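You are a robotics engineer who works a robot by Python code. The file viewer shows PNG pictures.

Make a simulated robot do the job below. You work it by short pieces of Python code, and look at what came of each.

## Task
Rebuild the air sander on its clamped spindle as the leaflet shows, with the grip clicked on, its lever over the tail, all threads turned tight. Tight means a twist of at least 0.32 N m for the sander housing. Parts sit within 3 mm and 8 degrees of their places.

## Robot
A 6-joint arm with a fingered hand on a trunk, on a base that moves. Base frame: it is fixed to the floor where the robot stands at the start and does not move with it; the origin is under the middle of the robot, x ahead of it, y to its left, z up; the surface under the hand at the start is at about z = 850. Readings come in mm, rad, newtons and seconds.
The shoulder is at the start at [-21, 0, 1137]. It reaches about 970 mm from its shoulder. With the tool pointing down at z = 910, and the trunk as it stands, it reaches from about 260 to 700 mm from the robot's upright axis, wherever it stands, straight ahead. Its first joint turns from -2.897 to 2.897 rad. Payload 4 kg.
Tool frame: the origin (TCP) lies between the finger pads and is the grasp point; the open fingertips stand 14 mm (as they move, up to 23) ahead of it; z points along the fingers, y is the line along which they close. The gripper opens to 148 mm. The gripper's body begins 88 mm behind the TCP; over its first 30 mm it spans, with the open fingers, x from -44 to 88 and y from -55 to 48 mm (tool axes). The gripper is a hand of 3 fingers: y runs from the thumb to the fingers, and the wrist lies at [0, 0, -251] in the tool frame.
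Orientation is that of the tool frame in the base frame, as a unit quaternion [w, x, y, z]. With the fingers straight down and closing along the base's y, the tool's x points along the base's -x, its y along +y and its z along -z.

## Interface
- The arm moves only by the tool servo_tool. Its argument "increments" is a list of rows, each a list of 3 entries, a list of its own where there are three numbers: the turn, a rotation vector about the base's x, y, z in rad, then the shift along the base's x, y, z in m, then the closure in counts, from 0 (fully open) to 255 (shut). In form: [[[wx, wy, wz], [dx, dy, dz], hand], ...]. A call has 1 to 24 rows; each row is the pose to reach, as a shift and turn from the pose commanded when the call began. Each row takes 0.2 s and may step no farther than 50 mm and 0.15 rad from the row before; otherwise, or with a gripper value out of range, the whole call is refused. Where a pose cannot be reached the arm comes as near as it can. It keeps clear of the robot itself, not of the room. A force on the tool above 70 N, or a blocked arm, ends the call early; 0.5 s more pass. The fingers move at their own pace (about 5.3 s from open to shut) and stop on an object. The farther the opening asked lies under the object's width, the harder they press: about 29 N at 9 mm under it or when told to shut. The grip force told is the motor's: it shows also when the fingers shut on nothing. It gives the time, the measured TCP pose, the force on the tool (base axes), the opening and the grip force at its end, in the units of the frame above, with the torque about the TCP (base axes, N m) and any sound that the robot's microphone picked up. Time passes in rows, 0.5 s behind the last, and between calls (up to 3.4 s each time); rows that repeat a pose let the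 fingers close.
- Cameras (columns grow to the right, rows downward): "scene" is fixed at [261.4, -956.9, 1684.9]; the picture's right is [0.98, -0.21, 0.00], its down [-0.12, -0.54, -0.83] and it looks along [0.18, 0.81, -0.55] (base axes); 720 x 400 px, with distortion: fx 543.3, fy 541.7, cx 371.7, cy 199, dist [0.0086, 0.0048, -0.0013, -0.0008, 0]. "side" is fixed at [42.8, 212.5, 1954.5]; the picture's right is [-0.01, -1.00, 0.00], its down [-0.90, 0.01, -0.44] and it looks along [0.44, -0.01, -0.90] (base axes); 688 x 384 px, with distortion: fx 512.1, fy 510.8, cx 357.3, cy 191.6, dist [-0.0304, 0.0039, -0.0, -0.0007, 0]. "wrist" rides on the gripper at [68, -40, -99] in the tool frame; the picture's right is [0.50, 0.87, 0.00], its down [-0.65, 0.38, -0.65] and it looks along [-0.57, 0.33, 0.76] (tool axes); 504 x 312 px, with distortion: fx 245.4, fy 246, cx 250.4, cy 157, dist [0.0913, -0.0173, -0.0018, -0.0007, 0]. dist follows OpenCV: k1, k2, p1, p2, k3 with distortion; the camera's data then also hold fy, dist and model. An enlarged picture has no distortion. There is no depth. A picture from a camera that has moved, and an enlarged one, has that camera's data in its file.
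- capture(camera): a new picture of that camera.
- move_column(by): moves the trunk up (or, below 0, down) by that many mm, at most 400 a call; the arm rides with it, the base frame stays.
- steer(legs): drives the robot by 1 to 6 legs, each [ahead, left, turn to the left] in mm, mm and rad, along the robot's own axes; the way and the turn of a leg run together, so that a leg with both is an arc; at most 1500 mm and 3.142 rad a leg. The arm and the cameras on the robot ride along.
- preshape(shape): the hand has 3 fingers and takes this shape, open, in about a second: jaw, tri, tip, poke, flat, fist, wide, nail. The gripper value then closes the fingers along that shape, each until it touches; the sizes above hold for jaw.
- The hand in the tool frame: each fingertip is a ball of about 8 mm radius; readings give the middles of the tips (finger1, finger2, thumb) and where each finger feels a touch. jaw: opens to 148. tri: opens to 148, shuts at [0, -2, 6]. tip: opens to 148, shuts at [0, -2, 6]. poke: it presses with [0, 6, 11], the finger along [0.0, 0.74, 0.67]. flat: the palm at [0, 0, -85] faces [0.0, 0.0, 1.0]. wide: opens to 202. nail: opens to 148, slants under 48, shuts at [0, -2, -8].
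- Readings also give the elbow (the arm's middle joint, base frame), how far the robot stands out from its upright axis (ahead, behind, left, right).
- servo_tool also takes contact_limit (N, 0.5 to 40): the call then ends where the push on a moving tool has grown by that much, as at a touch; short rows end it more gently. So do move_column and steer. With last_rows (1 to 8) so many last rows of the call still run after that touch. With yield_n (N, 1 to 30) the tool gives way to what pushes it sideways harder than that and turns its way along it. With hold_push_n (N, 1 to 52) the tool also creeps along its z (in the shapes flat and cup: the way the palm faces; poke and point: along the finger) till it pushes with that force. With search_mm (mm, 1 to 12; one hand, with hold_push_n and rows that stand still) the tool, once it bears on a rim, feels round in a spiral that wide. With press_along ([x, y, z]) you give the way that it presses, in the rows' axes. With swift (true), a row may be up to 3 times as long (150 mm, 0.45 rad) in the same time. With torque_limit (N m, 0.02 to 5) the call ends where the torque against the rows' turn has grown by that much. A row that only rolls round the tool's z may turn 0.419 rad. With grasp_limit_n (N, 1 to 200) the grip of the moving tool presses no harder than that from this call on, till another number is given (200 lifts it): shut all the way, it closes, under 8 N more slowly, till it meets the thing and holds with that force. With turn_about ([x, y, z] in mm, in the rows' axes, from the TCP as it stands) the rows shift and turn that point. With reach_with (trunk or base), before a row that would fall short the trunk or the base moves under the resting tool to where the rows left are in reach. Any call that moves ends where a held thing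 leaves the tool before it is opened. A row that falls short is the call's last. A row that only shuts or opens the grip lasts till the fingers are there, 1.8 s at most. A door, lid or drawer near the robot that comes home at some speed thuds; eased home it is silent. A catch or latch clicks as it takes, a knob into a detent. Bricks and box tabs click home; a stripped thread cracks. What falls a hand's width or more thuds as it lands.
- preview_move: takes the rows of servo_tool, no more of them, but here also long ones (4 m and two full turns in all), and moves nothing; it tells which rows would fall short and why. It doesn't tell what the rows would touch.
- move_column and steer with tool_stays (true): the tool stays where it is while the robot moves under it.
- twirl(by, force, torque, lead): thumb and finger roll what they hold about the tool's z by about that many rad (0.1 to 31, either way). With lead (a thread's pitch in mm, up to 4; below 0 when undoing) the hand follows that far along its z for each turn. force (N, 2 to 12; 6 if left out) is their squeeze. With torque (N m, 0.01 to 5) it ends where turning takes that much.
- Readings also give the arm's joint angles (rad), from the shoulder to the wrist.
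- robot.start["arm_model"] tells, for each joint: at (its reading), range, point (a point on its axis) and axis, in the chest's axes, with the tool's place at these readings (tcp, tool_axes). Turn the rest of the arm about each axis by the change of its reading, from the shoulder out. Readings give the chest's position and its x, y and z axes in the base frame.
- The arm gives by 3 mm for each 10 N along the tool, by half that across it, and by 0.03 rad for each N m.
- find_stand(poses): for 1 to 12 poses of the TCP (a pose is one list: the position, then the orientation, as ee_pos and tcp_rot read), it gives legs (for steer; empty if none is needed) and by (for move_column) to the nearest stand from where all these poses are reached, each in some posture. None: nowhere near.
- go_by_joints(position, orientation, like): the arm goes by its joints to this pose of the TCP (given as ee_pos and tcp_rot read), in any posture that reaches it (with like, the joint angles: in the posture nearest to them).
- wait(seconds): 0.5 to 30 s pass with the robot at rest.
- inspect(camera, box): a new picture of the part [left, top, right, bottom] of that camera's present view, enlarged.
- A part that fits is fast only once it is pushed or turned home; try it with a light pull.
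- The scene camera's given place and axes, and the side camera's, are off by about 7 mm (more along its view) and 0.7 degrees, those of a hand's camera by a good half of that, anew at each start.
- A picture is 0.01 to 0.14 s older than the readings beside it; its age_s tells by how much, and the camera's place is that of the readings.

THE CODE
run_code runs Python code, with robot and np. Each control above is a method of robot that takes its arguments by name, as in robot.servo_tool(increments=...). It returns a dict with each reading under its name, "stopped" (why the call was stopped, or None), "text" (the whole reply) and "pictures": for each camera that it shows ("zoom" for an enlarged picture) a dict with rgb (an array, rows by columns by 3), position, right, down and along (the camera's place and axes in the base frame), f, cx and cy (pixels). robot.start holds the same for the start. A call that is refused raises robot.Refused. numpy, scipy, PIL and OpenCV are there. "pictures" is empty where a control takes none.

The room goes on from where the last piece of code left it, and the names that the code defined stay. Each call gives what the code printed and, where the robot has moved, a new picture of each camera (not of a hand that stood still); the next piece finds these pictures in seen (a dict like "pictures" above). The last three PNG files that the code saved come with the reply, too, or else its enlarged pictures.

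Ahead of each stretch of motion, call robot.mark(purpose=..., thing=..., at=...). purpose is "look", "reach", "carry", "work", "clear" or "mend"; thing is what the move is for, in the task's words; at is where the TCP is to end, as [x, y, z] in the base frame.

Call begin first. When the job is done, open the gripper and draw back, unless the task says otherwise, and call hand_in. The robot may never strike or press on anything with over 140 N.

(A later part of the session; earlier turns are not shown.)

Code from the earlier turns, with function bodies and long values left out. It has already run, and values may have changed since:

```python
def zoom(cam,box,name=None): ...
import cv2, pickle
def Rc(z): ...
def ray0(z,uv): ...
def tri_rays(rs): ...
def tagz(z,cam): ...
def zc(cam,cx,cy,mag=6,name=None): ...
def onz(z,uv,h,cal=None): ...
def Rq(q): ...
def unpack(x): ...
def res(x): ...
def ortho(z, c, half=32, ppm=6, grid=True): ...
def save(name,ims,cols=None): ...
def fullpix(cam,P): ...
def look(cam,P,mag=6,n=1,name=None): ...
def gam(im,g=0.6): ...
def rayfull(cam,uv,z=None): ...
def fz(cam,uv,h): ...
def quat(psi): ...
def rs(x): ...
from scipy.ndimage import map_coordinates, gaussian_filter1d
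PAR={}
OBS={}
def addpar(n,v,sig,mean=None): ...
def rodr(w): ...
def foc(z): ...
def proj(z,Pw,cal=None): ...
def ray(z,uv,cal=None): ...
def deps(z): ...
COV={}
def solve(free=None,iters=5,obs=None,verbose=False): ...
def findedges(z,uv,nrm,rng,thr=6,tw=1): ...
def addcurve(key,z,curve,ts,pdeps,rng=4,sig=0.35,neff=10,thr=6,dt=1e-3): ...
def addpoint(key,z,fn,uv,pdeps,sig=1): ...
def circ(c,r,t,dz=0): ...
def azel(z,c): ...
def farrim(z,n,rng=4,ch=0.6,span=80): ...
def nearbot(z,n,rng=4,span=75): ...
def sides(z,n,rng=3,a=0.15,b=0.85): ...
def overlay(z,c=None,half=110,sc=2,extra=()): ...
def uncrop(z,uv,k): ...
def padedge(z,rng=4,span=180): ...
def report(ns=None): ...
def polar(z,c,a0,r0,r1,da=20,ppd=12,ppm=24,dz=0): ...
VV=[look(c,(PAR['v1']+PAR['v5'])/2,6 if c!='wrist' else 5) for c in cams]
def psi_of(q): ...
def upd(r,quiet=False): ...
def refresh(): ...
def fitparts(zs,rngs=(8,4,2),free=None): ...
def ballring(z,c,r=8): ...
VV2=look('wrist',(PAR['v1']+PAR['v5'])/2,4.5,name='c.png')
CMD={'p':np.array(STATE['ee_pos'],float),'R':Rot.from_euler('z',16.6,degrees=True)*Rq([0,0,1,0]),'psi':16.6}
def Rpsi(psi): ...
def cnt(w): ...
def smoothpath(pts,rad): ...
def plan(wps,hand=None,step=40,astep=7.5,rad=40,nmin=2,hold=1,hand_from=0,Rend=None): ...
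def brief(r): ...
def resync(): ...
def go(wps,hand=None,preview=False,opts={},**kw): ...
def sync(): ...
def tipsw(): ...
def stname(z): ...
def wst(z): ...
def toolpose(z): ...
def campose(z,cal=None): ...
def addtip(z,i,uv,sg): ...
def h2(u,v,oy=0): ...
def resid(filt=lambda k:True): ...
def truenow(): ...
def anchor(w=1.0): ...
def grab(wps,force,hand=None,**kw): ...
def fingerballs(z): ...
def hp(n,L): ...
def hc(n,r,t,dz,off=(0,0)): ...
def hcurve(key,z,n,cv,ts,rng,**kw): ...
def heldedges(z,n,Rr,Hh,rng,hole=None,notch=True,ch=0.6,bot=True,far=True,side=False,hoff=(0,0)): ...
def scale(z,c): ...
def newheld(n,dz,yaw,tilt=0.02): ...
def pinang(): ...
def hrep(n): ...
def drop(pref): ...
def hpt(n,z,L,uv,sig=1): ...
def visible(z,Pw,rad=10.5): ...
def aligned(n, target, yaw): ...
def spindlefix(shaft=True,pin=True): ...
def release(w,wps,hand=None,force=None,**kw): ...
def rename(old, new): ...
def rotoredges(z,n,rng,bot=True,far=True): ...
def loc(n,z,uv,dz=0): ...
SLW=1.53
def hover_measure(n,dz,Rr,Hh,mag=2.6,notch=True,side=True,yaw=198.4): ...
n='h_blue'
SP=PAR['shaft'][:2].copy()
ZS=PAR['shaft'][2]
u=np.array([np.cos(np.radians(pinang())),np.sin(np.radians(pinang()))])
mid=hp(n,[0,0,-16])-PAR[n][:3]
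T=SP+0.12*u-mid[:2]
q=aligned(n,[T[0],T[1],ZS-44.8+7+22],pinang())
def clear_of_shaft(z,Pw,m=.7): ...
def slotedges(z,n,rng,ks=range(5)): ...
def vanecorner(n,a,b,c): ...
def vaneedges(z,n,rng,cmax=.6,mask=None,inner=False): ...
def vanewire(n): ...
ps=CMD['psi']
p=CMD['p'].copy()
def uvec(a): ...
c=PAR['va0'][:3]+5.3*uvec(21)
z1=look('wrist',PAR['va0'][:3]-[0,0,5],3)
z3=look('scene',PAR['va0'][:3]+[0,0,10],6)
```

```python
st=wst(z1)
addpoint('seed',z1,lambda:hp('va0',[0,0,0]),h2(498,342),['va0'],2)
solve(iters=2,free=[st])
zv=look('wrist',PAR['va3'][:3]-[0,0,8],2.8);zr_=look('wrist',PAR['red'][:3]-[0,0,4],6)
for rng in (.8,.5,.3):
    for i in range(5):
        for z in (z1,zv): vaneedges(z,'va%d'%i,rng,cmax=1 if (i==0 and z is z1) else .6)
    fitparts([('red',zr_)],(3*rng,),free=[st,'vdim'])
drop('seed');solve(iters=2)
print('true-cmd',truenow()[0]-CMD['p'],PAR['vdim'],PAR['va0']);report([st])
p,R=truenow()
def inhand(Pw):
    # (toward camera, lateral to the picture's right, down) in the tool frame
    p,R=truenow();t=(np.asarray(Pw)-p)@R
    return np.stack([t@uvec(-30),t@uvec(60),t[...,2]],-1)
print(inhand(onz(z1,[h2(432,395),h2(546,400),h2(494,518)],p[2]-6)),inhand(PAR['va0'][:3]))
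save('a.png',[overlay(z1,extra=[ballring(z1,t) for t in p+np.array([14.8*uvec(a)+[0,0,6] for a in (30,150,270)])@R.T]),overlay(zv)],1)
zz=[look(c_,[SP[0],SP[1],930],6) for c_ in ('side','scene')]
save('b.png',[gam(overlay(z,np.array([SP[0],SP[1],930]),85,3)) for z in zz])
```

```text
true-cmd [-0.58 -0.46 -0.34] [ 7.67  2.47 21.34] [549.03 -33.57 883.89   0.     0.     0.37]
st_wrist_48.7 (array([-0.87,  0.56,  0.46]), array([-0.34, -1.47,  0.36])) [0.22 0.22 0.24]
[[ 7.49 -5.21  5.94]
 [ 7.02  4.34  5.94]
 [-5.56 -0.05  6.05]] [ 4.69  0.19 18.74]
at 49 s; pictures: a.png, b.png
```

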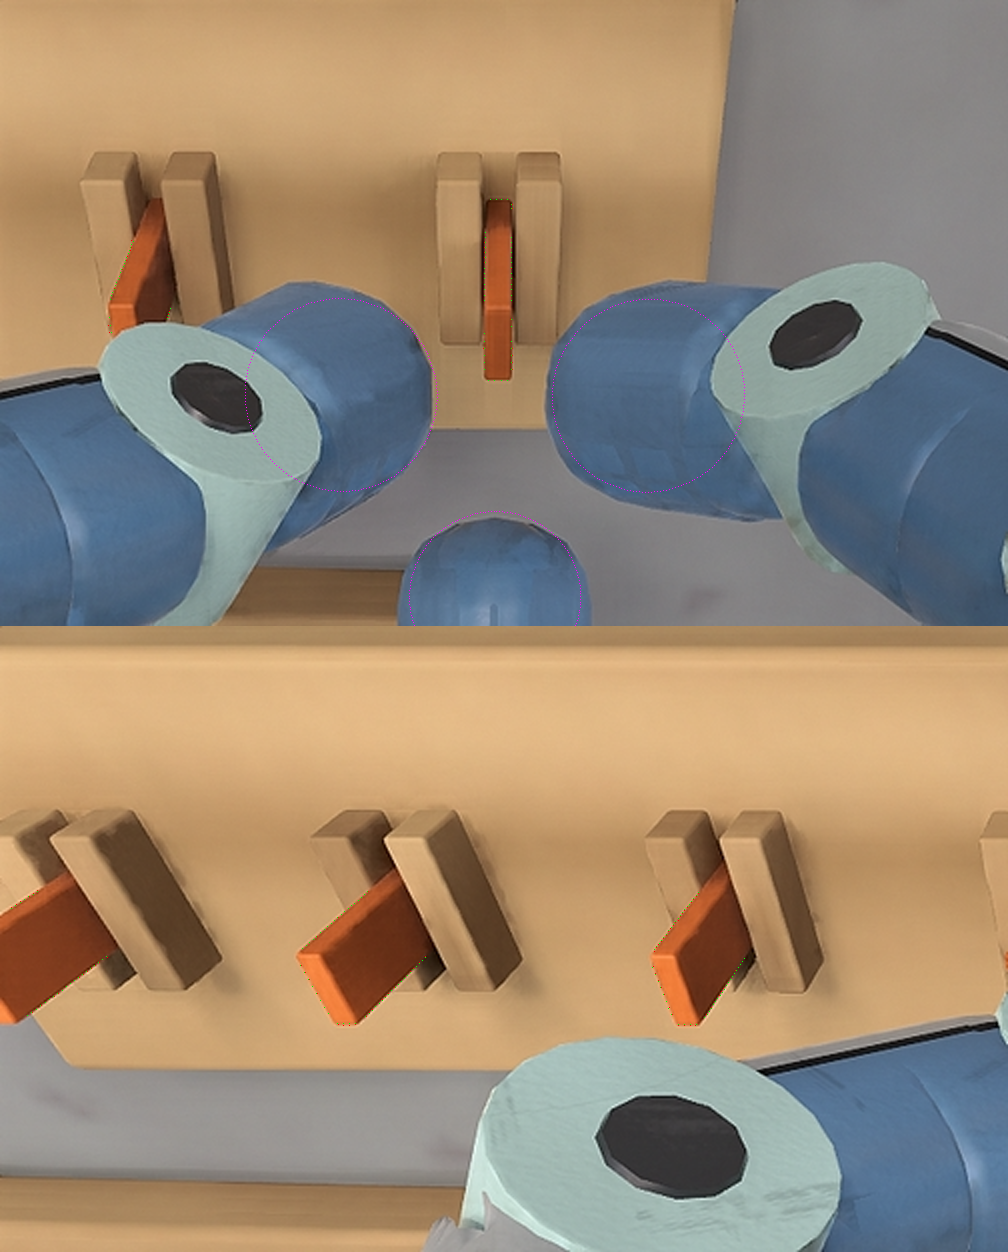

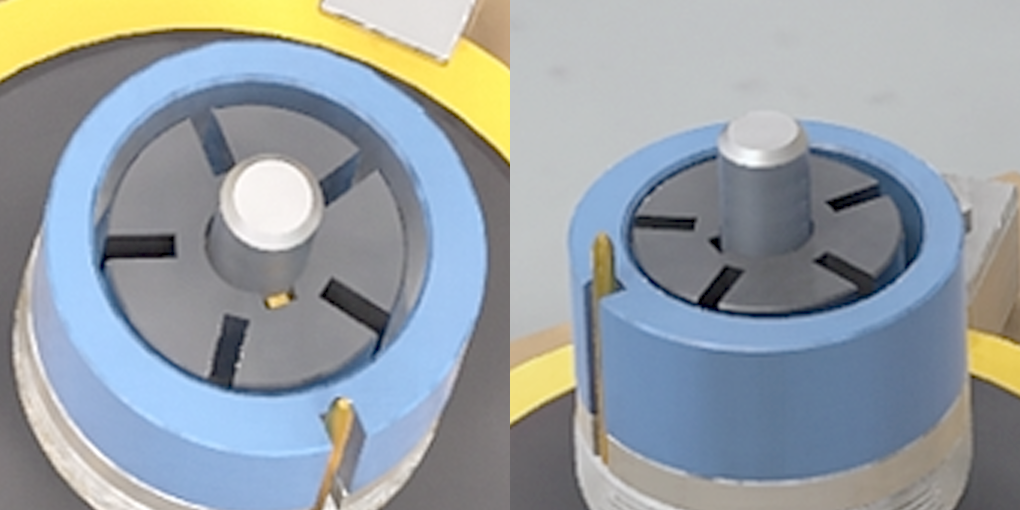

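```python
def vanegrasp(n,a=5.2,l=-.35,d=2.3):
    p,R=truenow();t=a*uvec(-30)+l*uvec(60)+[0,0,d]
    return np.r_[CMD['p']+PAR[n][:3]-(p+R@t),CMD['psi']]
q=vanegrasp('va0');print(q)
r=grab([q],7,step=8)
refresh()
z1=look('wrist',PAR['va0'][:3]-[0,0,5],4);z3=look('scene',PAR['va0'][:3],6);z5=look('side',PAR['va0'][:3],6)
save('a.png',overlay(z1,extra=[vanewire('va0')]));save('b.png',[overlay(z,PAR['va0'][:3],60,5,extra=[vanewire('va0')]) for z in (z3,z5)])
```

```text
[554.33 -30.93 886.57  -9.  ]
t 50.8 ee [554.5, -29.6, 885.9] psi -9.06 tilt [-0.47 -0.19] ee-cmd [ 0.17  1.33 -0.67] F [0.2, 0.1, 0.3] T [-0.01, 0.0, 0.0] w 0.8 ff 6.7 stopped None
    mean force: [-0.28, -0.2, 0.05] | fingertips: [[6.3, 4.7, 6.1], [-5.5, 2.5, 5.2], [-0.5, -8.1, 5.3]] | touch: [[2.9, -0.6, 4.9], [1.0, -0.1, 4.9], [3.2, -2.4, 6.1]] | joint angles: [0.065, 0.532, 0.0, 1.936, 0.017, 0.548, -1.201] | joints allow a turn about the tool's z of: [4.189, -1.745]
at 51 s; pictures: scene, wrist, side, a.png, b.png
```

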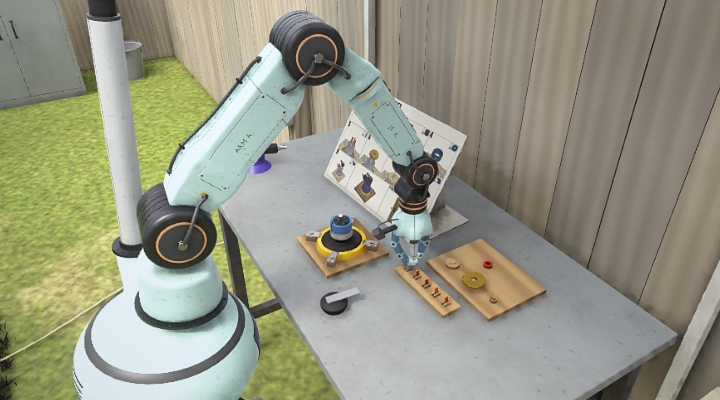

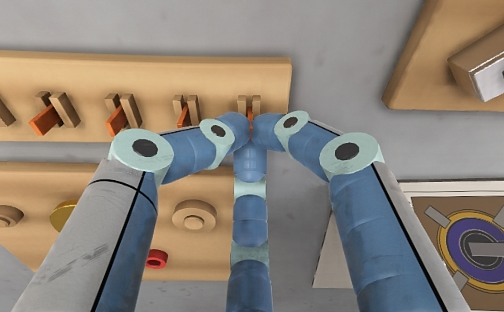

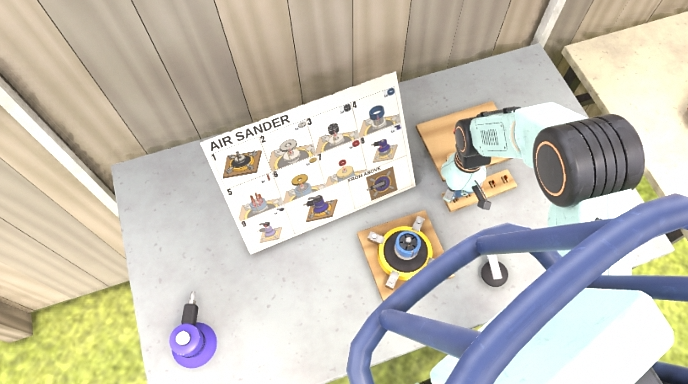

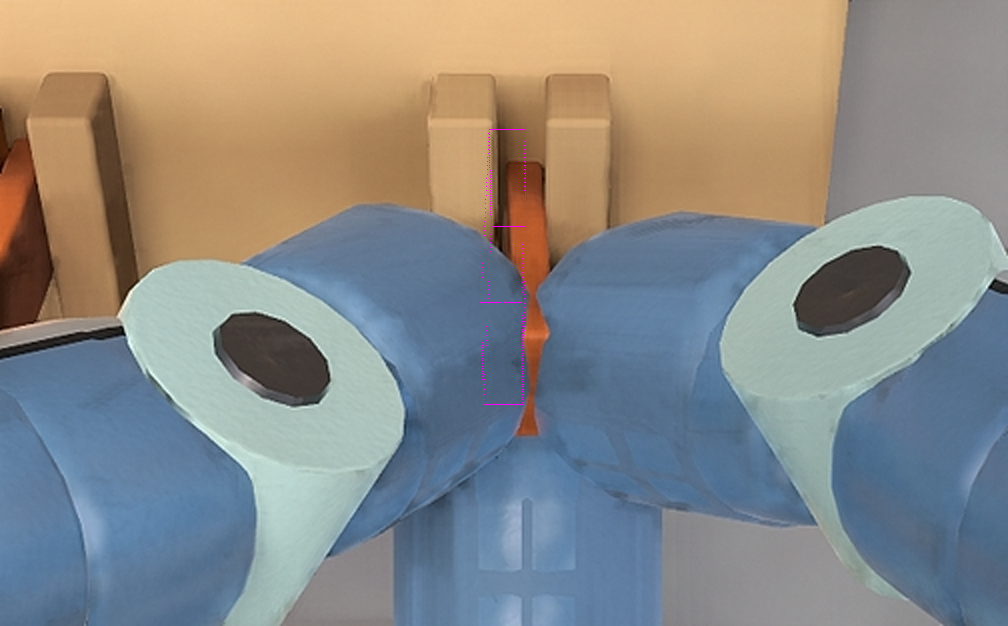

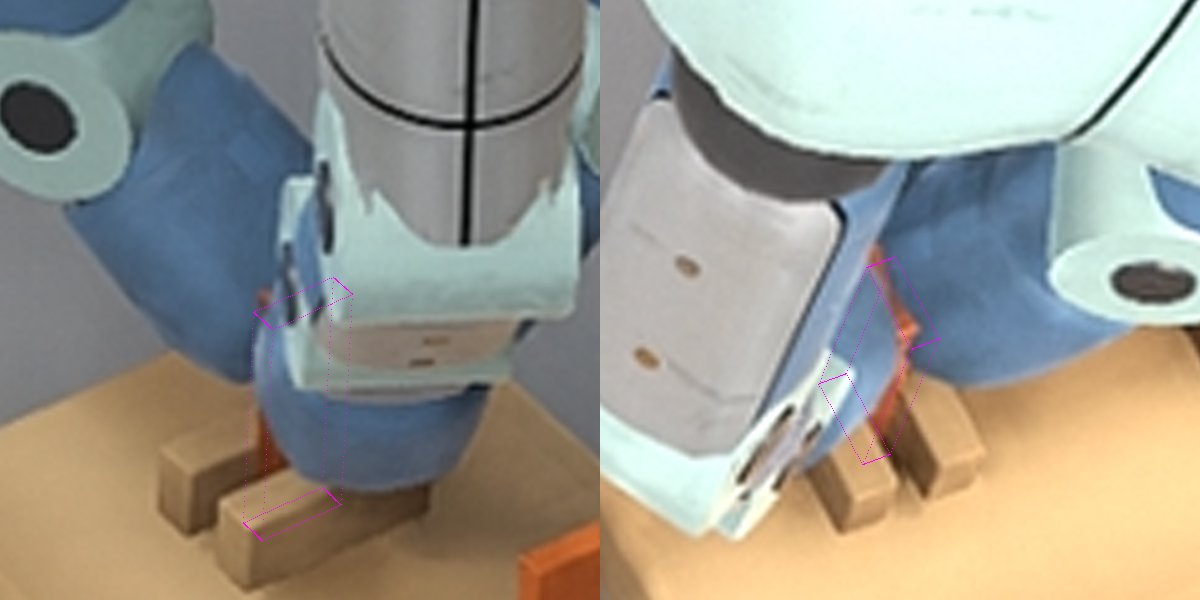

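```python
for rng in (.7,.4):
    drop('rs_');drop('bs_')
    for z in zz:
        slotedges(z,'rs',rng);heldedges(z,'bs',26.07,22,max(2,rng*scale(z,PAR['bs'])),notch=False,side=True)
    solve(iters=2,free=['rs','bs'])
print(PAR['rs'][:3]-PAR['shaft'][:3],np.degrees(PAR['rs'][5]),PAR['bs'][:3]-PAR['shaft'][:3])
def slotang(k): return (np.degrees(PAR['rs'][5])+36+72*k)%360
print([slotang(k) for k in range(5)])
k=2;a=slotang(k);c=PAR['rs'][:3]+18.3*uvec(a);pe=a-30
robot.mark(purpose='carry',thing='first vane into a rotor slot',at=[float(c[0]),float(c[1]),950])
p=CMD['p'].copy()
r=go([[p[0],p[1],925,-9],[p[0]-45,p[1]+50,990,-10],[c[0],c[1],990,pe],[c[0],c[1],961.5,pe]],rad=[20,50,20],step=22)
refresh()
def vane_pics():
    p=np.array(CMD['p']);R=Rpsi(CMD['psi']).as_matrix();v=p+R@(3.7*uvec(-30)+[0,0,14])
    z1=look('wrist',v,4.5);z2=zc('wrist',252,55,2.6);z3=look('scene',v,6);z5=look('side',v,6)
    for rng in (7,3,2):
        padedge(z2,rng,120);solve(iters=2,free=[wst(z2)])
    return v,z1,z2,z3,z5
v,z1,z2,z3,z5=vane_pics()
save('a.png',[gam(overlay(z1),.7),overlay(z2)],1);save('b.png',[gam(overlay(z,v-[0,0,5],60,5),.7) for z in (z3,z5)])
```

```text
[  0.08   0.41 -16.1 ] 198.579957987607 [ -0.11  -0.64 -15.47]
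[np.float64(234.579957987607), np.float64(306.57995798760703), np.float64(18.57995798760703), np.float64(90.57995798760703), np.float64(162.57995798760703)]
t 54.0 ee [431.9, 98.8, 961.7] psi -11.59 tilt [ 0.1  -0.13] ee-cmd [-0.94  0.68  0.2 ] F [-0.3, 0.1, 0.7] T [0.02, 0.0, -0.02] w 0.5 ff 4.9 stopped None
    fingertips: [[6.2, 4.1, 5.9], [-5.5, 2.5, 5.2], [-0.5, -8.1, 5.3]] | touch: [[3.6, -1.0, 6.1], [0.9, -0.5, 5.1], [2.4, -3.2, 5.9]] | joint angles: [-0.323, 0.278, 0.0, 2.115, -0.059, 0.635, -0.712] | joints allow a turn about the tool's z of: [3.665, -2.269]
at 54 s; pictures: scene, wrist, side, a.png, b.png
```

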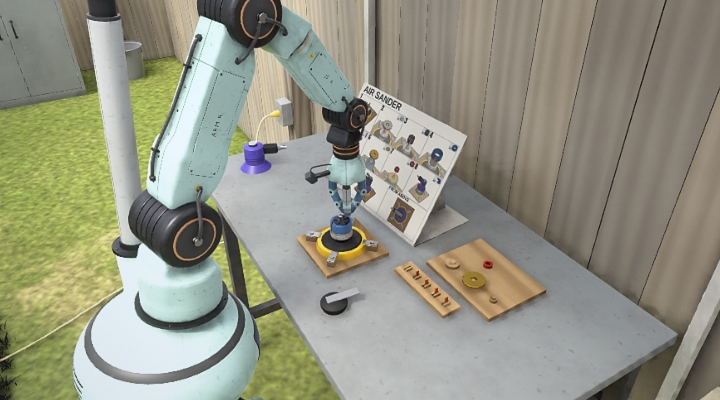

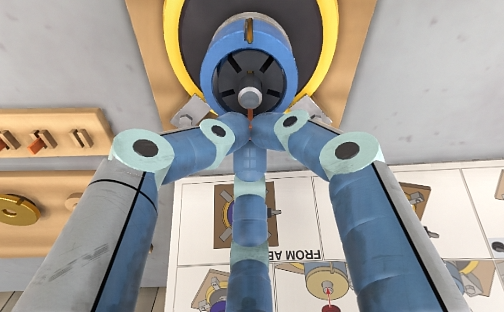

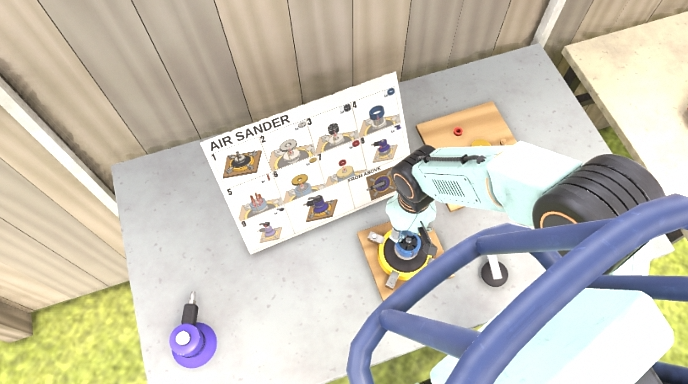

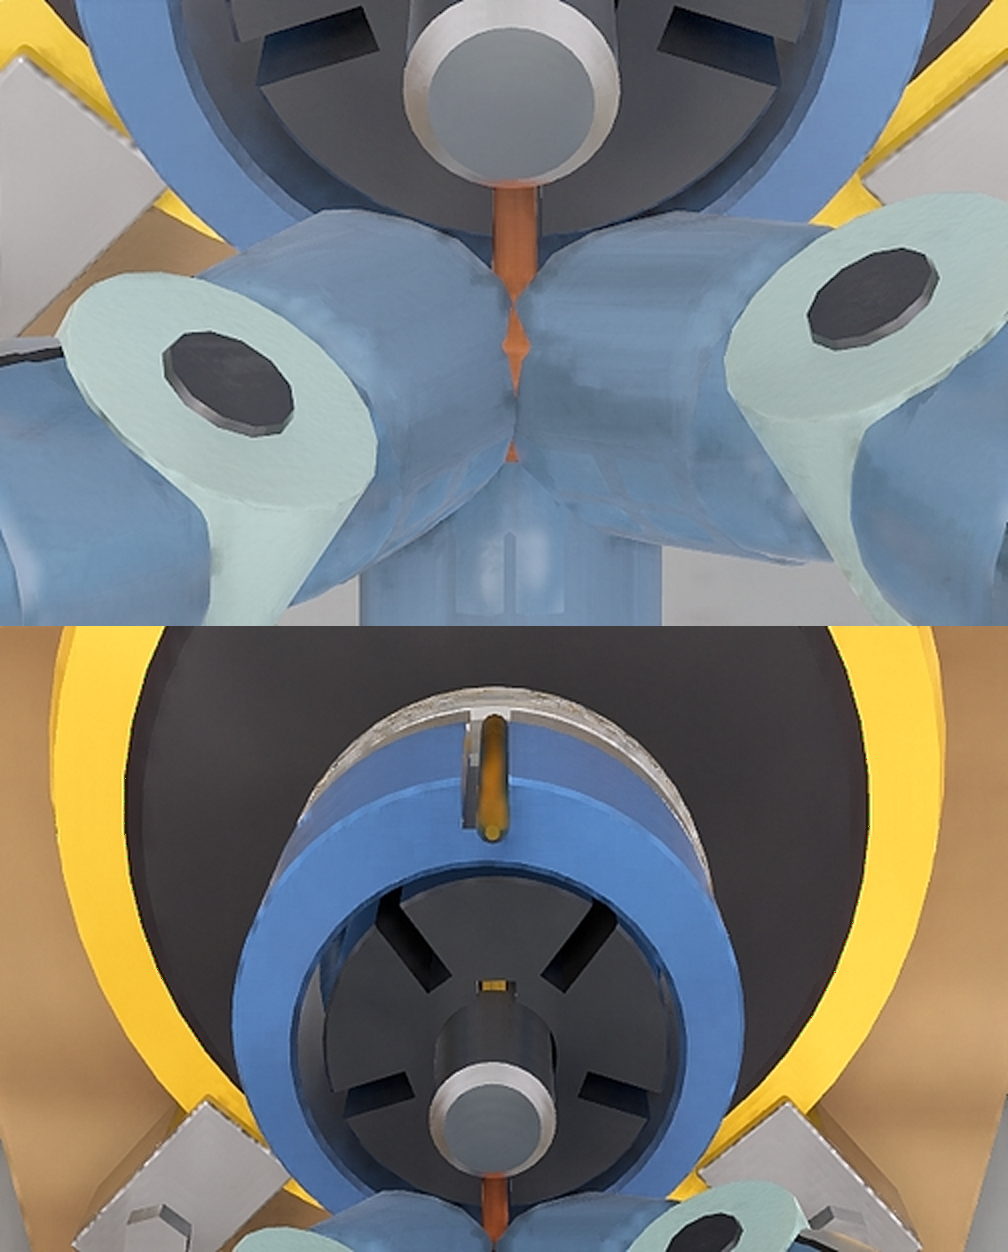

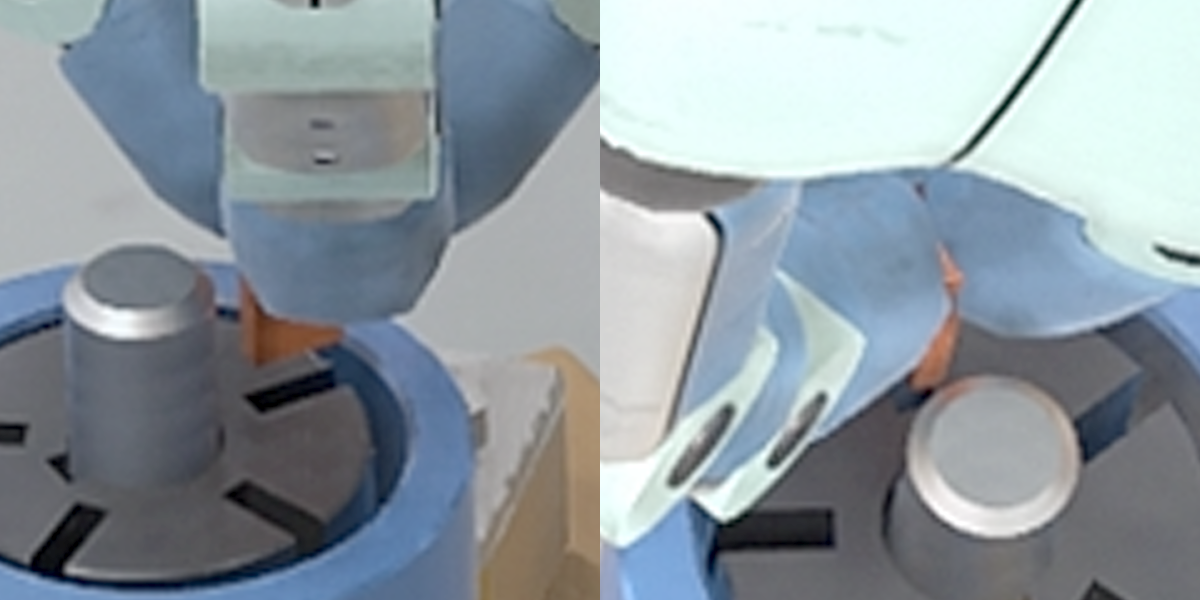

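```python
def unc(z,c,half,sc,uv,ox=0,oy=0):
    u,v=(proj(z,c[:3])*sc).astype(int);return ((uv[0]-ox+u-half*sc+.5)/sc-.5,(uv[1]-oy+v-half*sc+.5)/sc-.5)
def colat(z,u): return np.stack([map_coordinates(z['rgb'][...,c].astype(float),[u[:,1],u[:,0]],order=1) for c in range(3)],-1)
def orange_img(z):
    im=z['rgb'].astype(np.float32);return (im[...,0]-im[...,2])/(im.sum(-1)+15)
def vmask(z,Pw):
    p,R=toolpose(z);o=campose(z)[0]
    B=[]
    for a in (30,150,270):
        for s in np.linspace(0,40,21): B.append(p+R@((8.3+s*.72)*uvec(a)+[0,0,5.6-s*.69]))
    B=np.array(B)-o;D=Pw-o;L=np.linalg.norm(D,axis=1);D=D/L[:,None];al=np.minimum(D@B.T,L[:,None]);d2=(B*B).sum(1)[None]-2*al*(D@B.T)+al**2
    ok=(d2>9.3**2).all(1)&clear_of_shaft(z,Pw,.3)
    k=int(max(2,.8*scale(z,Pw[0])));O=cv2.dilate(orange_img(z),np.ones((2*k+1,2*k+1)))
    u=proj(z,Pw);return ok&(map_coordinates(O,[u[:,1],u[:,0]],order=1)>.2)
def vpt(n,z,abc,uv,sig=1): addpoint(n+'_pt%s'%(abc,),z,lambda:hp(n,vanecorner(n,*abc)),uv,[n,'vdim'],sig)
def vrep(n,k):
    a=slotang(k);Rk=rodr([0,0,np.radians(a)]);f=lambda Pw:(Pw-PAR['rs'][:3])@Rk
    h=PAR[n];p,R=truenow()
    print(n,'bottom(rad,tan,z)',f(hp(n,vanecorner(n,0,0,1))),'top',f(h[:3]),'yaw err %.2f'%((np.degrees(h[5])-a+180)%360-180),'sd ang',np.degrees(COV[n][3:]),'| TCP',f(p),'true-cmd',p-CMD['p'],'in hand top',inhand(h[:3]),'bot',inhand(hp(n,vanecorner(n,0,0,1))))
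def rotorfix(z1,z2,z3,z5):
    for rng in (.9,.5,.3):
        for z in (z2,z1,z3,z5): slotedges(z,'rs',rng)
        for z in (z1,z2):
            hcurve('_top',z,'shaft',lambda t:circ(PAR['shaft'],6,t,-1.5),azel(z,PAR['shaft'])[0]+np.radians(np.linspace(100,260,30)),max(2,rng*scale(z,PAR['shaft'])),neff=5)
        solve(iters=2,free=[wst(z1),'rs'])
def newvane(n,k,a=3.7):
    p,R=truenow();addpar(n,list(p+R@(a*uvec(-30)+[0,0,2.2]))+[0,0,np.radians(slotang(k))],[1.5,1.5,1,.06,.06,.04])
rotorfix(z1,z2,z3,z5)
n='hv0';newvane(n,k);cc=v-[0,0,5]
vpt(n,z1,(-1,0,0),h2(516,345),1.5)
vpt(n,z3,(-1,-1,1),unc(z3,cc,60,5,(256,367)),.7);vpt(n,z3,(1,-1,1),unc(z3,cc,60,5,(342,340)),.7)
vpt(n,z5,(-1,0,1),unc(z5,cc,60,5,(923,388),600),1)
solve(iters=3,free=[n]);vrep(n,k)
for rng in (.6,.3):
    for z in (z1,z3,z5): vaneedges(z,n,rng,cmax=1,mask=vmask)
    solve(iters=2,free=[n,'vdim','rs',wst(z1)])
vrep(n,k);print(PAR['vdim']);resid(lambda kk:kk[0].startswith(n))
def vshow(n):
    save('a.png',gam(overlay(z1,extra=[vanewire(n)[::2]]),.7));save('b.png',[gam(overlay(z,cc,60,5,extra=[vanewire(n)[::2]]),.7) for z in (z3,z5)])
vshow(n)
```

```text
hv0 bottom(rad,tan,z) [13.42  0.1   4.29] top [13.04  0.   25.63] yaw err -0.34 sd ang [0.87 0.7  2.03] | TCP [17.87 -0.02 27.45] true-cmd [-0.36 -0.19  0.21] in hand top [4.84 0.01 1.81] bot [ 4.47  0.07 23.15]
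hv0 bottom(rad,tan,z) [13.34 -0.19  4.63] top [12.92 -0.01 25.91] yaw err -0.73 sd ang [0.43 0.55 0.82] | TCP [17.87 -0.02 27.45] true-cmd [-0.36 -0.19  0.22] in hand top [ 4.95 -0.    1.54] bot [ 4.55 -0.22 22.82]
[ 7.68  2.45 21.28]
('hv0_pt(-1, 0, 0)', 138) 2 rms 0.32 med 0.26; ('hv0_pt(-1, -1, 1)', 140) 2 rms 0.15 med 0.13; ('hv0_pt(1, -1, 1)', 140) 2 rms 0.36 med -0.32; ('hv0_pt(-1, 0, 1)', 141) 2 rms 0.84 med -0.15; ('hv0_e(0, -1)(1, 1)', 138) 5 rms 1.05 med -0.76; ('hv0_e(0, -1)(1, -1)', 138) 6 rms 1.06 med 0.76; ('hv0_e(0, -1)(1, 1)', 140) 6 rms 0.53 med -0.35; ('hv0_e(0, -1)(2, 1)', 140) 3 rms 1.29 med 1.22; ('hv0_e(1, -1)(2, 1)', 140) 8 rms 0.59 med -0.26; ('hv0_e(0, -1)(1, -1)', 141) 10 rms 0.30 med -0.27; ('hv0_e(0, -1)(2, 1)', 141) 4 rms 1.57 med -1.48; ('hv0_e(1, -1)(2, 1)', 138) 4 rms 1.22 med -0.26;
at 54 s; pictures: a.png, b.png
```

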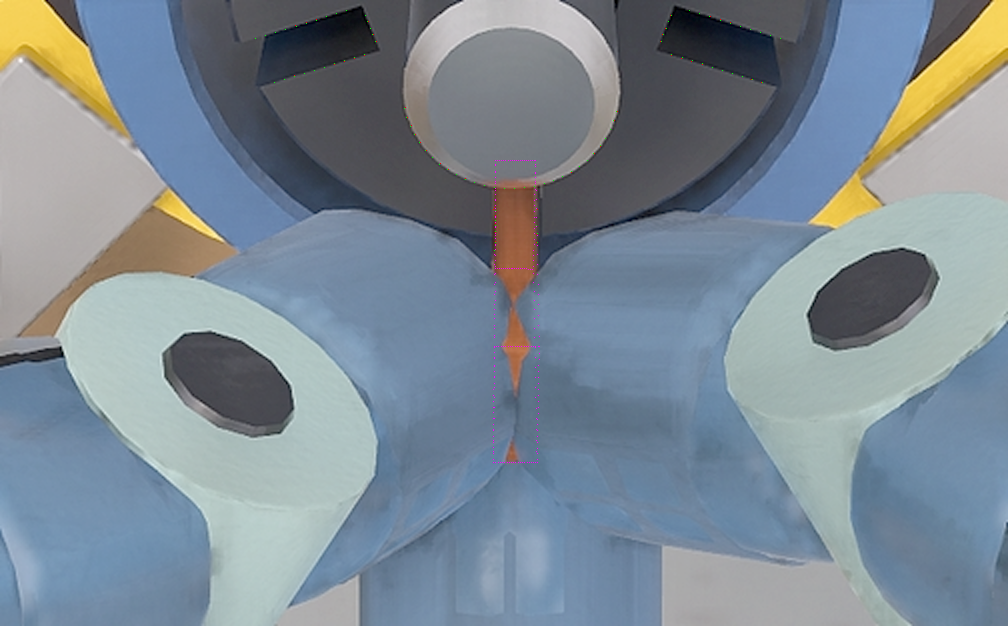

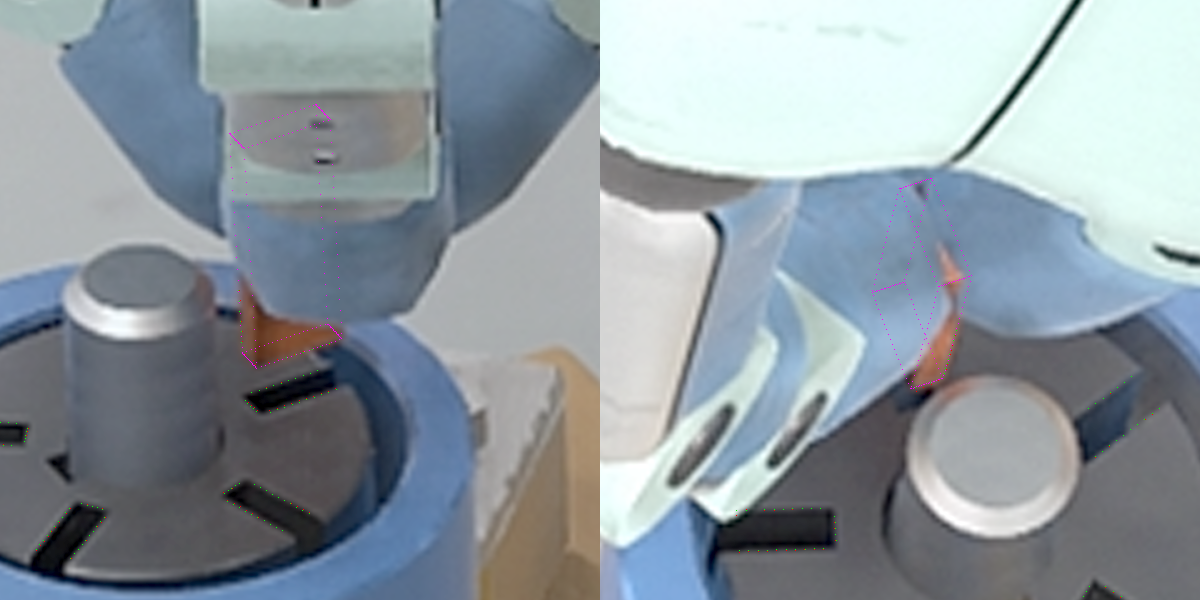

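```python
def vinsert(n,k,rad=14.4,tcpz=16.0,limit=2.0,dpsi=0):
    a=slotang(k);Rk=rodr([0,0,np.radians(a)]);f=lambda Pw:(Pw-PAR['rs'][:3])@Rk
    p,R=truenow();b=hp(n,vanecorner(n,0,0,1));b=f(p+rodr([0,0,np.radians(dpsi)])@(b-p))
    d=Rk@np.array([rad-b[0],-b[1],0]);P0=CMD['p']+d;ps=CMD['psi']+dpsi
    assert np.linalg.norm(d)<4
    return go([[P0[0],P0[1],P0[2]-max(0.1,b[2]-3),ps],[P0[0],P0[1],P0[2]-(f(p)[2]-tcpz),ps]],step=2,rad=.5,opts=dict(contact_limit=limit),hold=1)
r=vinsert(n,k)
refresh()
v,z1,z2,z3,z5=vane_pics();cc=v-[0,0,2]
save('a.png',gam(overlay(z1),.7));save('b.png',[gam(overlay(z,cc,60,5),.7) for z in (z3,z5)])
```

```text
t 56.0 ee [433.9, 98.3, 950.3] psi -11.48 tilt [ 0.1  -0.13] ee-cmd [ 0.11 -0.34  0.25] F [-0.4, -0.7, 0.7] T [0.01, 0.0, 0.03] w 0.4 ff 5.3 stopped None
    fingertips: [[6.2, 4.1, 5.9], [-5.5, 2.5, 5.2], [-0.5, -8.1, 5.3]] | touch: [[3.7, -1.0, 5.4], [1.5, -1.0, 5.4], [2.8, -4.0, 6.0]] | joint angles: [-0.321, 0.3, 0.0, 2.122, -0.061, 0.606, -0.712] | joints allow a turn about the tool's z of: [3.665, -2.269]
at 56 s; pictures: scene, wrist, side, a.png, b.png
```

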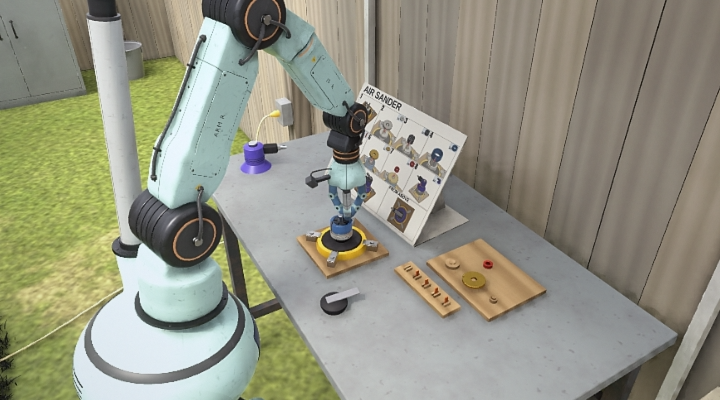

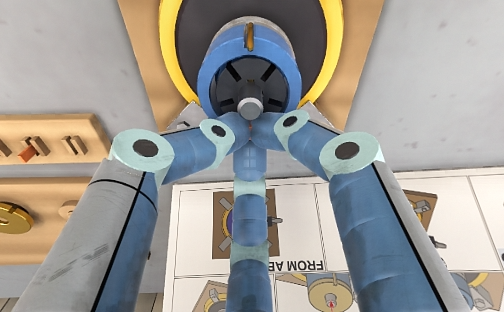

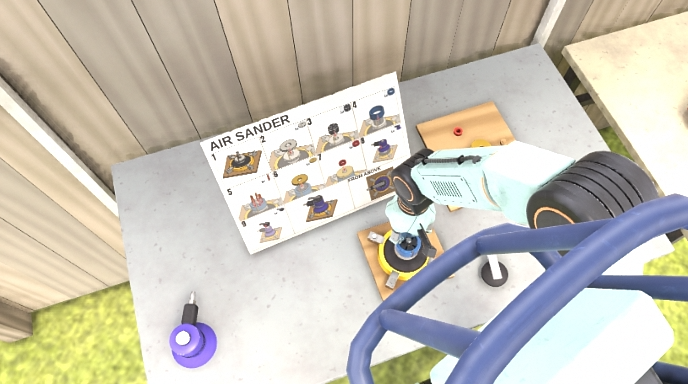

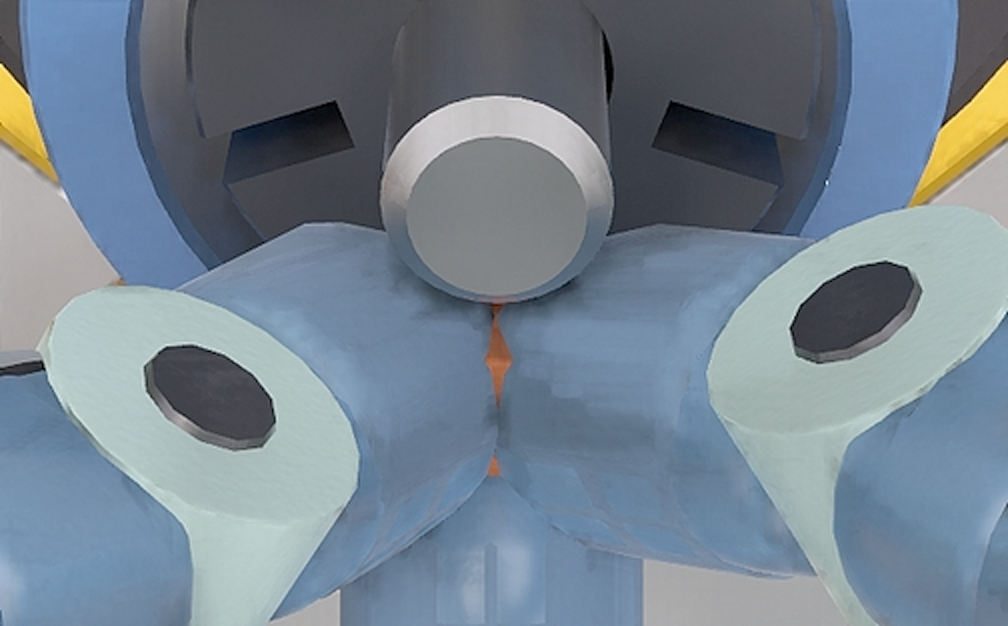

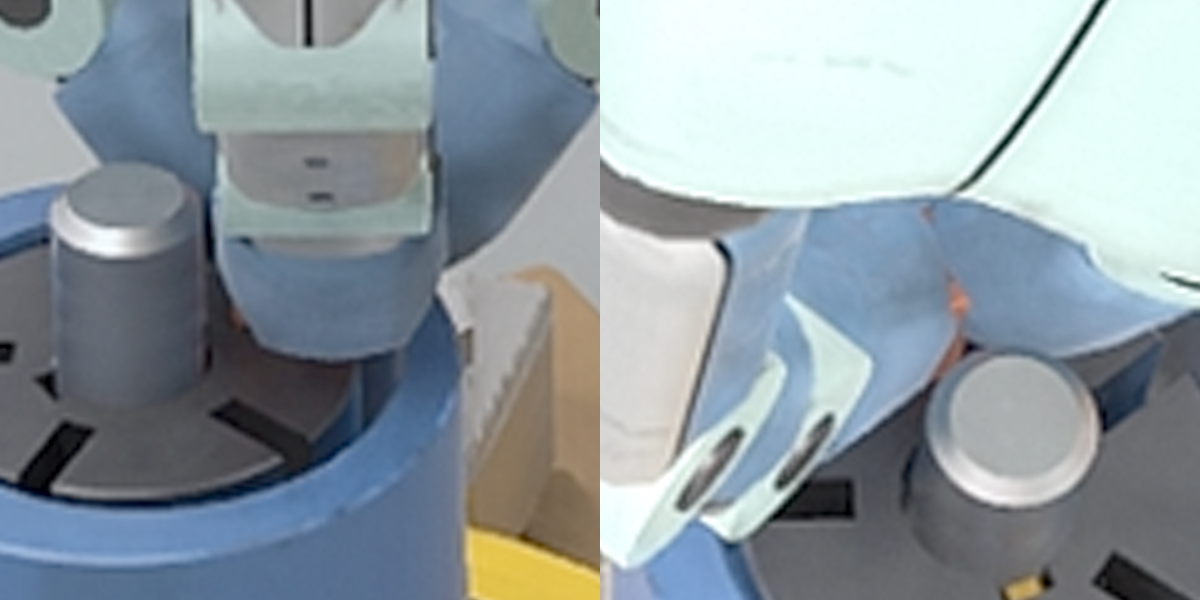

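```python
rotorfix(z1,z2,z3,z5);print('true-cmd',truenow()[0]-CMD['p'])
ORD=['first','second','third','fourth','fifth']
def leave_and_reach(i,psi):
    p=CMD['p'].copy();ps=CMD['psi']
    robot.mark(purpose='clear',thing=ORD[i-1]+' vane',at=[float(p[0]),float(p[1]),978])
    r=release(14,[[p[0],p[1],978,ps]],step=20,hold=0)
    c=PAR['va%d'%i][:3]+5.3*uvec(psi+30)
    robot.mark(purpose='reach',thing=ORD[i]+' vane',at=[float(c[0]),float(c[1]),886])
    m=(p+c)/2
    r=go([[m[0],m[1],988,ps+.55*(psi-ps)],[c[0],c[1],945,psi],[c[0],c[1],903,psi]],cnt(14),rad=[40,30],step=30,astep=8.3)
    refresh()
def show_spindle(name='c.png'):
    zz=[look(c_,[SP[0],SP[1],930],6) for c_ in ('side','scene')]
    save(name,[gam(overlay(z,np.array([SP[0],SP[1],932]),85,3),.7) for z in zz]);return zz
def rackfix(i):
    n='va%d'%i
    z1=look('wrist',PAR[n][:3]-[0,0,5],3);st=wst(z1)
    O=orange_img(z1);u=proj(z1,PAR[n][:3]-[0,0,5]);row=O[int(u[1])-4:int(u[1])+5].mean(0);xs=np.arange(len(row));m=(abs(xs-u[0])<25)&(row>.5*(row[abs(xs-u[0])<25].max()+.25))
    OBS[('seed',z1['id'])]=(lambda:(proj(z1,PAR[n][:3]-[0,0,5])[:1]-xs[m].mean())/1.0,deps(z1),1);solve(iters=2,free=[st]);drop('seed')
    for rng in (1.1,.6,.3):
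        for j in range(i,min(5,i+2)): vaneedges(z1,'va%d'%j,rng,cmax=1 if j==i else .6)
        solve(iters=2,free=[st])
    print('true-cmd',truenow()[0]-CMD['p'],'vane in hand',inhand(PAR[n][:3]),'seed',xs[m].mean()-u[0],m.sum())
    save('a.png',overlay(z1,extra=[vanewire(n)[::3]]))
leave_and_reach(1,-9);rackfix(1);zz=show_spindle()
```

```text
true-cmd [-1.06 -0.81  0.6 ]
t 58.0 ee [434.7, 99.3, 978.3] psi -11.48 tilt [ 0.09 -0.24] ee-cmd [0.91 0.66 0.3 ] F [0.1, -0.7, 0.4] T [0.01, 0.0, 0.01] w 13.9 ff 0.1 stopped None
    fingertips: [[12.8, 7.4, 5.7], [-12.9, 7.6, 6.3], [0.1, -14.3, 5.9]] | joint angles: [-0.325, 0.244, 0.0, 2.101, -0.056, 0.681, -0.714] | joints allow a turn about the tool's z of: [3.665, -2.269]
t 60.6 ee [565.2, -64.9, 904.0] psi -8.95 tilt [0.24 0.1 ] ee-cmd [-0.91 -1.53  1.  ] F [-1.3, -0.2, -1.5] T [0.0, -0.02, 0.01] w 13.9 ff 0.1 stopped None
    fingertips: [[12.8, 7.4, 5.7], [-12.9, 7.6, 6.3], [0.1, -14.1, 6.0]] | joint angles: [0.138, 0.511, 0.0, 1.906, 0.028, 0.607, -1.285] | joints allow a turn about the tool's z of: [4.189, -1.745]
true-cmd [-0.87 -0.65  0.29] vane in hand [ 4.19  0.29 19.49] seed -3.9718285198300407 16
at 61 s; pictures: scene, wrist, side, a.png, c.png
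```

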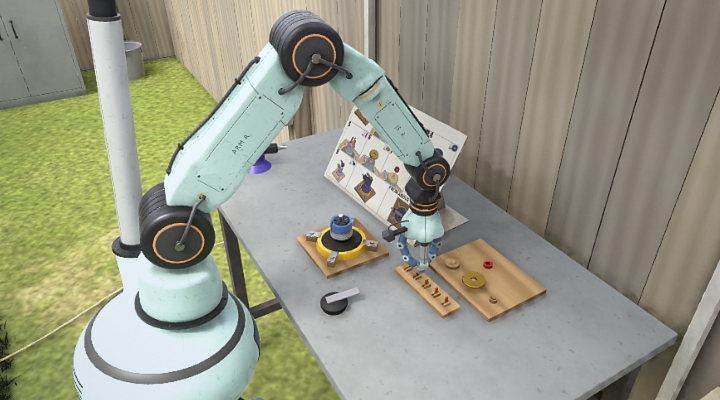

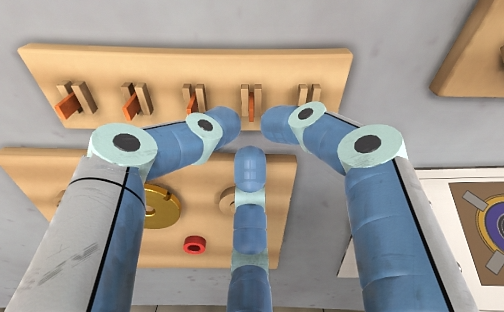

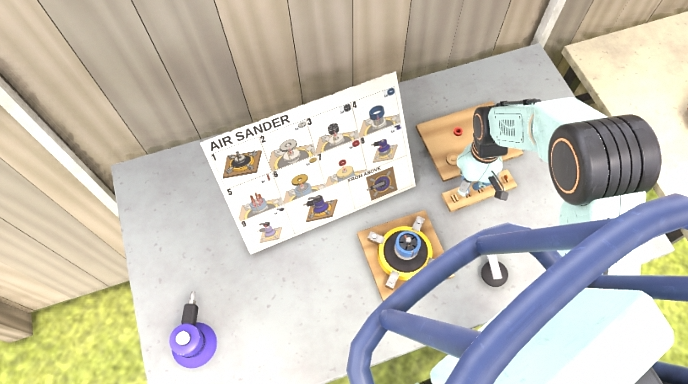

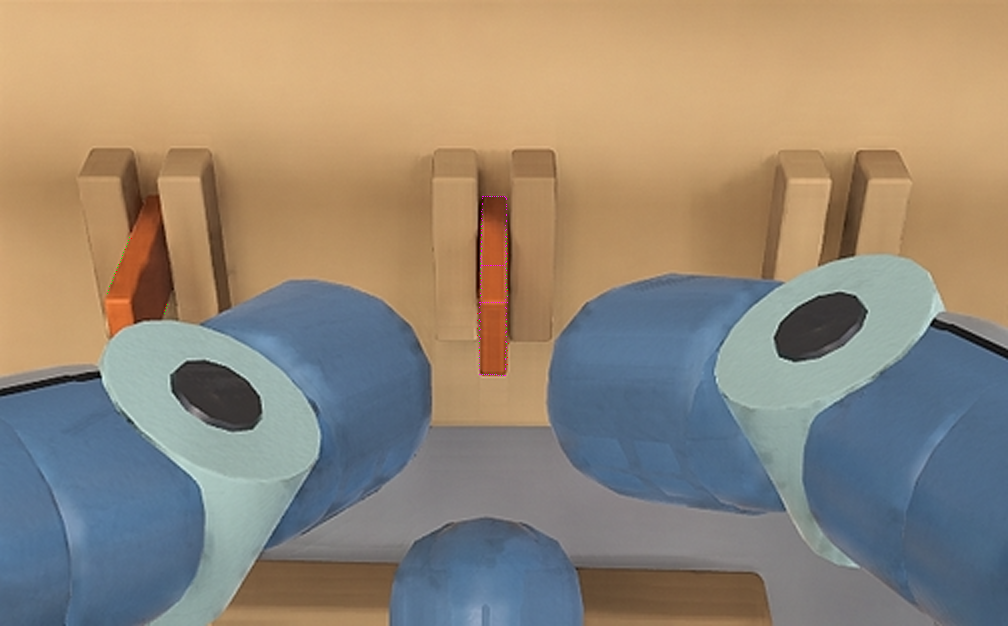

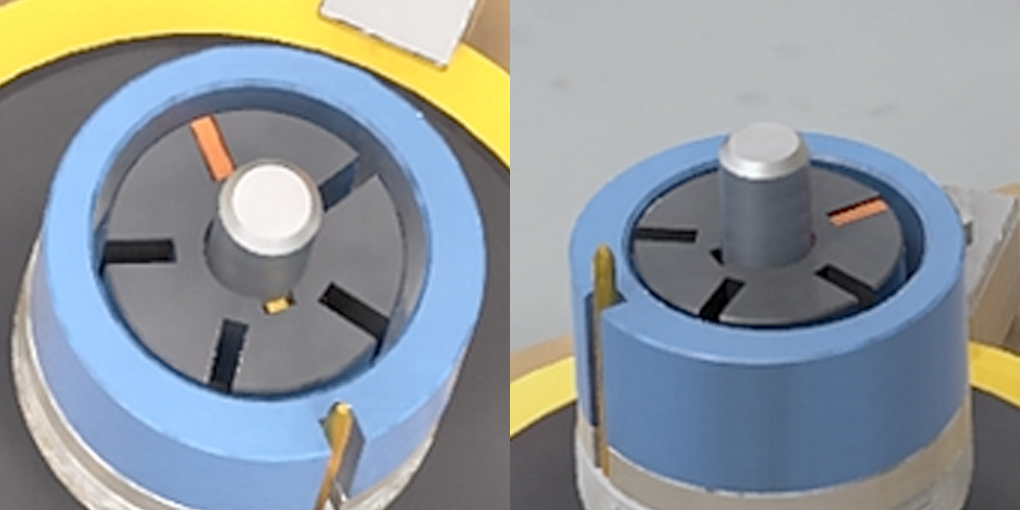

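```python
def freeze(pref):
    drop(pref)
def refit_rotor(zz,ks):
    drop('rs_');drop('bs_')
    for rng in (.7,.4):
        for z in zz:
            slotedges(z,'rs',rng,ks);heldedges(z,'bs',26.07,22,max(2,rng*scale(z,PAR['bs'])),notch=False,side=True)
        solve(iters=2,free=['rs','bs'])
    print('rotor',PAR['rs'][:3]-PAR['shaft'][:3],np.degrees(PAR['rs'][5]),'cyl',PAR['bs'][:3]-PAR['shaft'][:3])
EMPTY=[0,1,3,4]
refit_rotor(zz,EMPTY)
def rotorfix(z1,z2,z3,z5):
    for rng in (.9,.5,.3):
        for z in (z2,z1,z3,z5): slotedges(z,'rs',rng,[j for j in EMPTY if j!=k])
        for z in (z1,z2):
            hcurve('_top',z,'shaft',lambda t:circ(PAR['shaft'],6,t,-1.5),azel(z,PAR['shaft'])[0]+np.radians(np.linspace(100,260,30)),max(2,rng*scale(z,PAR['shaft'])),neff=5)
        solve(iters=2,free=[wst(z1),'rs'])
def pick_and_hover(i,k,pe,rad=19.0):
    global v,z1,z2,z3,z5,cc,n
    anchor(.6)
    q=vanegrasp('va%d'%i,5.0,.1)
    r=grab([q],7,step=8)
    a=slotang(k);c=PAR['rs'][:3]+rad*uvec(a)
    robot.mark(purpose='carry',thing=ORD[i]+' vane into a rotor slot',at=[float(c[0]),float(c[1]),950])
    p=CMD['p'].copy();ps=CMD['psi'];m=p+.4*(c-p)
    r=go([[p[0],p[1],925,ps],[m[0],m[1],992,ps+.45*(pe-ps)],[c[0],c[1],992,pe],[c[0],c[1],964.5,pe]],rad=[20,50,20],step=26,astep=8.3)
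    refresh()
    v,z1,z2,z3,z5=vane_pics();cc=v-[0,0,5]
    rotorfix(z1,z2,z3,z5)
    n='hv%d'%i;newvane(n,k,4.6);PAR[n][2]+=.5
    for rng in (1.1,.8,.5,.3):
        for z in (z1,z3,z5): vaneedges(z,n,rng,cmax=1,mask=vmask)
        solve(iters=2,free=[n])
    vrep(n,k);resid(lambda kk:kk[0].startswith(n));vshow(n)
k=3;pick_and_hover(1,k,slotang(k)-30)
```

```text
rotor [  0.09   0.39 -16.11] 198.5367372667809 cyl [ -0.1   -0.64 -15.47]
t 63.3 ee [566.3, -62.1, 886.8] psi -8.95 tilt [0.12 0.11] ee-cmd [0.08 1.2  0.81] F [0.2, -1.1, -0.3] T [0.01, 0.01, 0.0] w 0.0 ff 4.6 stopped None
    mean force: [0.16, -0.04, 0.01] | fingertips: [[7.7, 5.7, 5.8], [-4.2, 3.1, 4.5], [-0.1, -6.6, 5.6]] | touch: [[4.4, 0.3, 5.6], [0.5, -0.6, 4.4], [2.2, -2.2, 5.7]] | joint angles: [0.136, 0.548, 0.0, 1.904, 0.03, 0.574, -1.283] | joints allow a turn about the tool's z of: [4.189, -1.745]
t 66.4 ee [417.4, 112.1, 965.7] psi 60.83 tilt [ 0.12 -0.2 ] ee-cmd [2.07 0.84 1.2 ] F [0.5, -0.2, -0.6] T [0.0, 0.0, 0.02] w 0.0 ff 4.8 stopped None
    fingertips: [[9.0, 5.1, 5.9], [-5.3, 2.5, 5.0], [-0.1, -6.6, 5.6]] | touch: [[4.5, -0.3, 5.4], [1.2, -1.1, 4.7], [2.7, -1.8, 6.6]] | joint angles: [-0.374, 0.264, 0.0, 2.133, -0.066, 0.635, -1.915] | joints allow a turn about the tool's z of: [4.887, -1.047]
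hv1 bottom(rad,tan,z) [13.77 -0.36  6.43] top [13.95 -0.05 27.71] yaw err 1.68 sd ang [2.94 0.39 0.94] | TCP [18.55 -0.86 29.94] true-cmd [ 0.94 -0.45 -0.35] in hand top [4.61 0.82 2.21] bot [ 4.89  0.46 23.48]
('hv1_e(0, -1)(1, 1)', 158) 8 rms 1.10 med 0.94; ('hv1_e(0, -1)(1, -1)', 158) 11 rms 1.20 med -1.23; ('hv1_e(0, 1)(1, 1)', 160) 5 rms 0.32 med 0.23; ('hv1_e(0, -1)(1, -1)', 160) 6 rms 0.43 med 0.41;
at 66 s; pictures: scene, wrist, side, a.png, b.png
```

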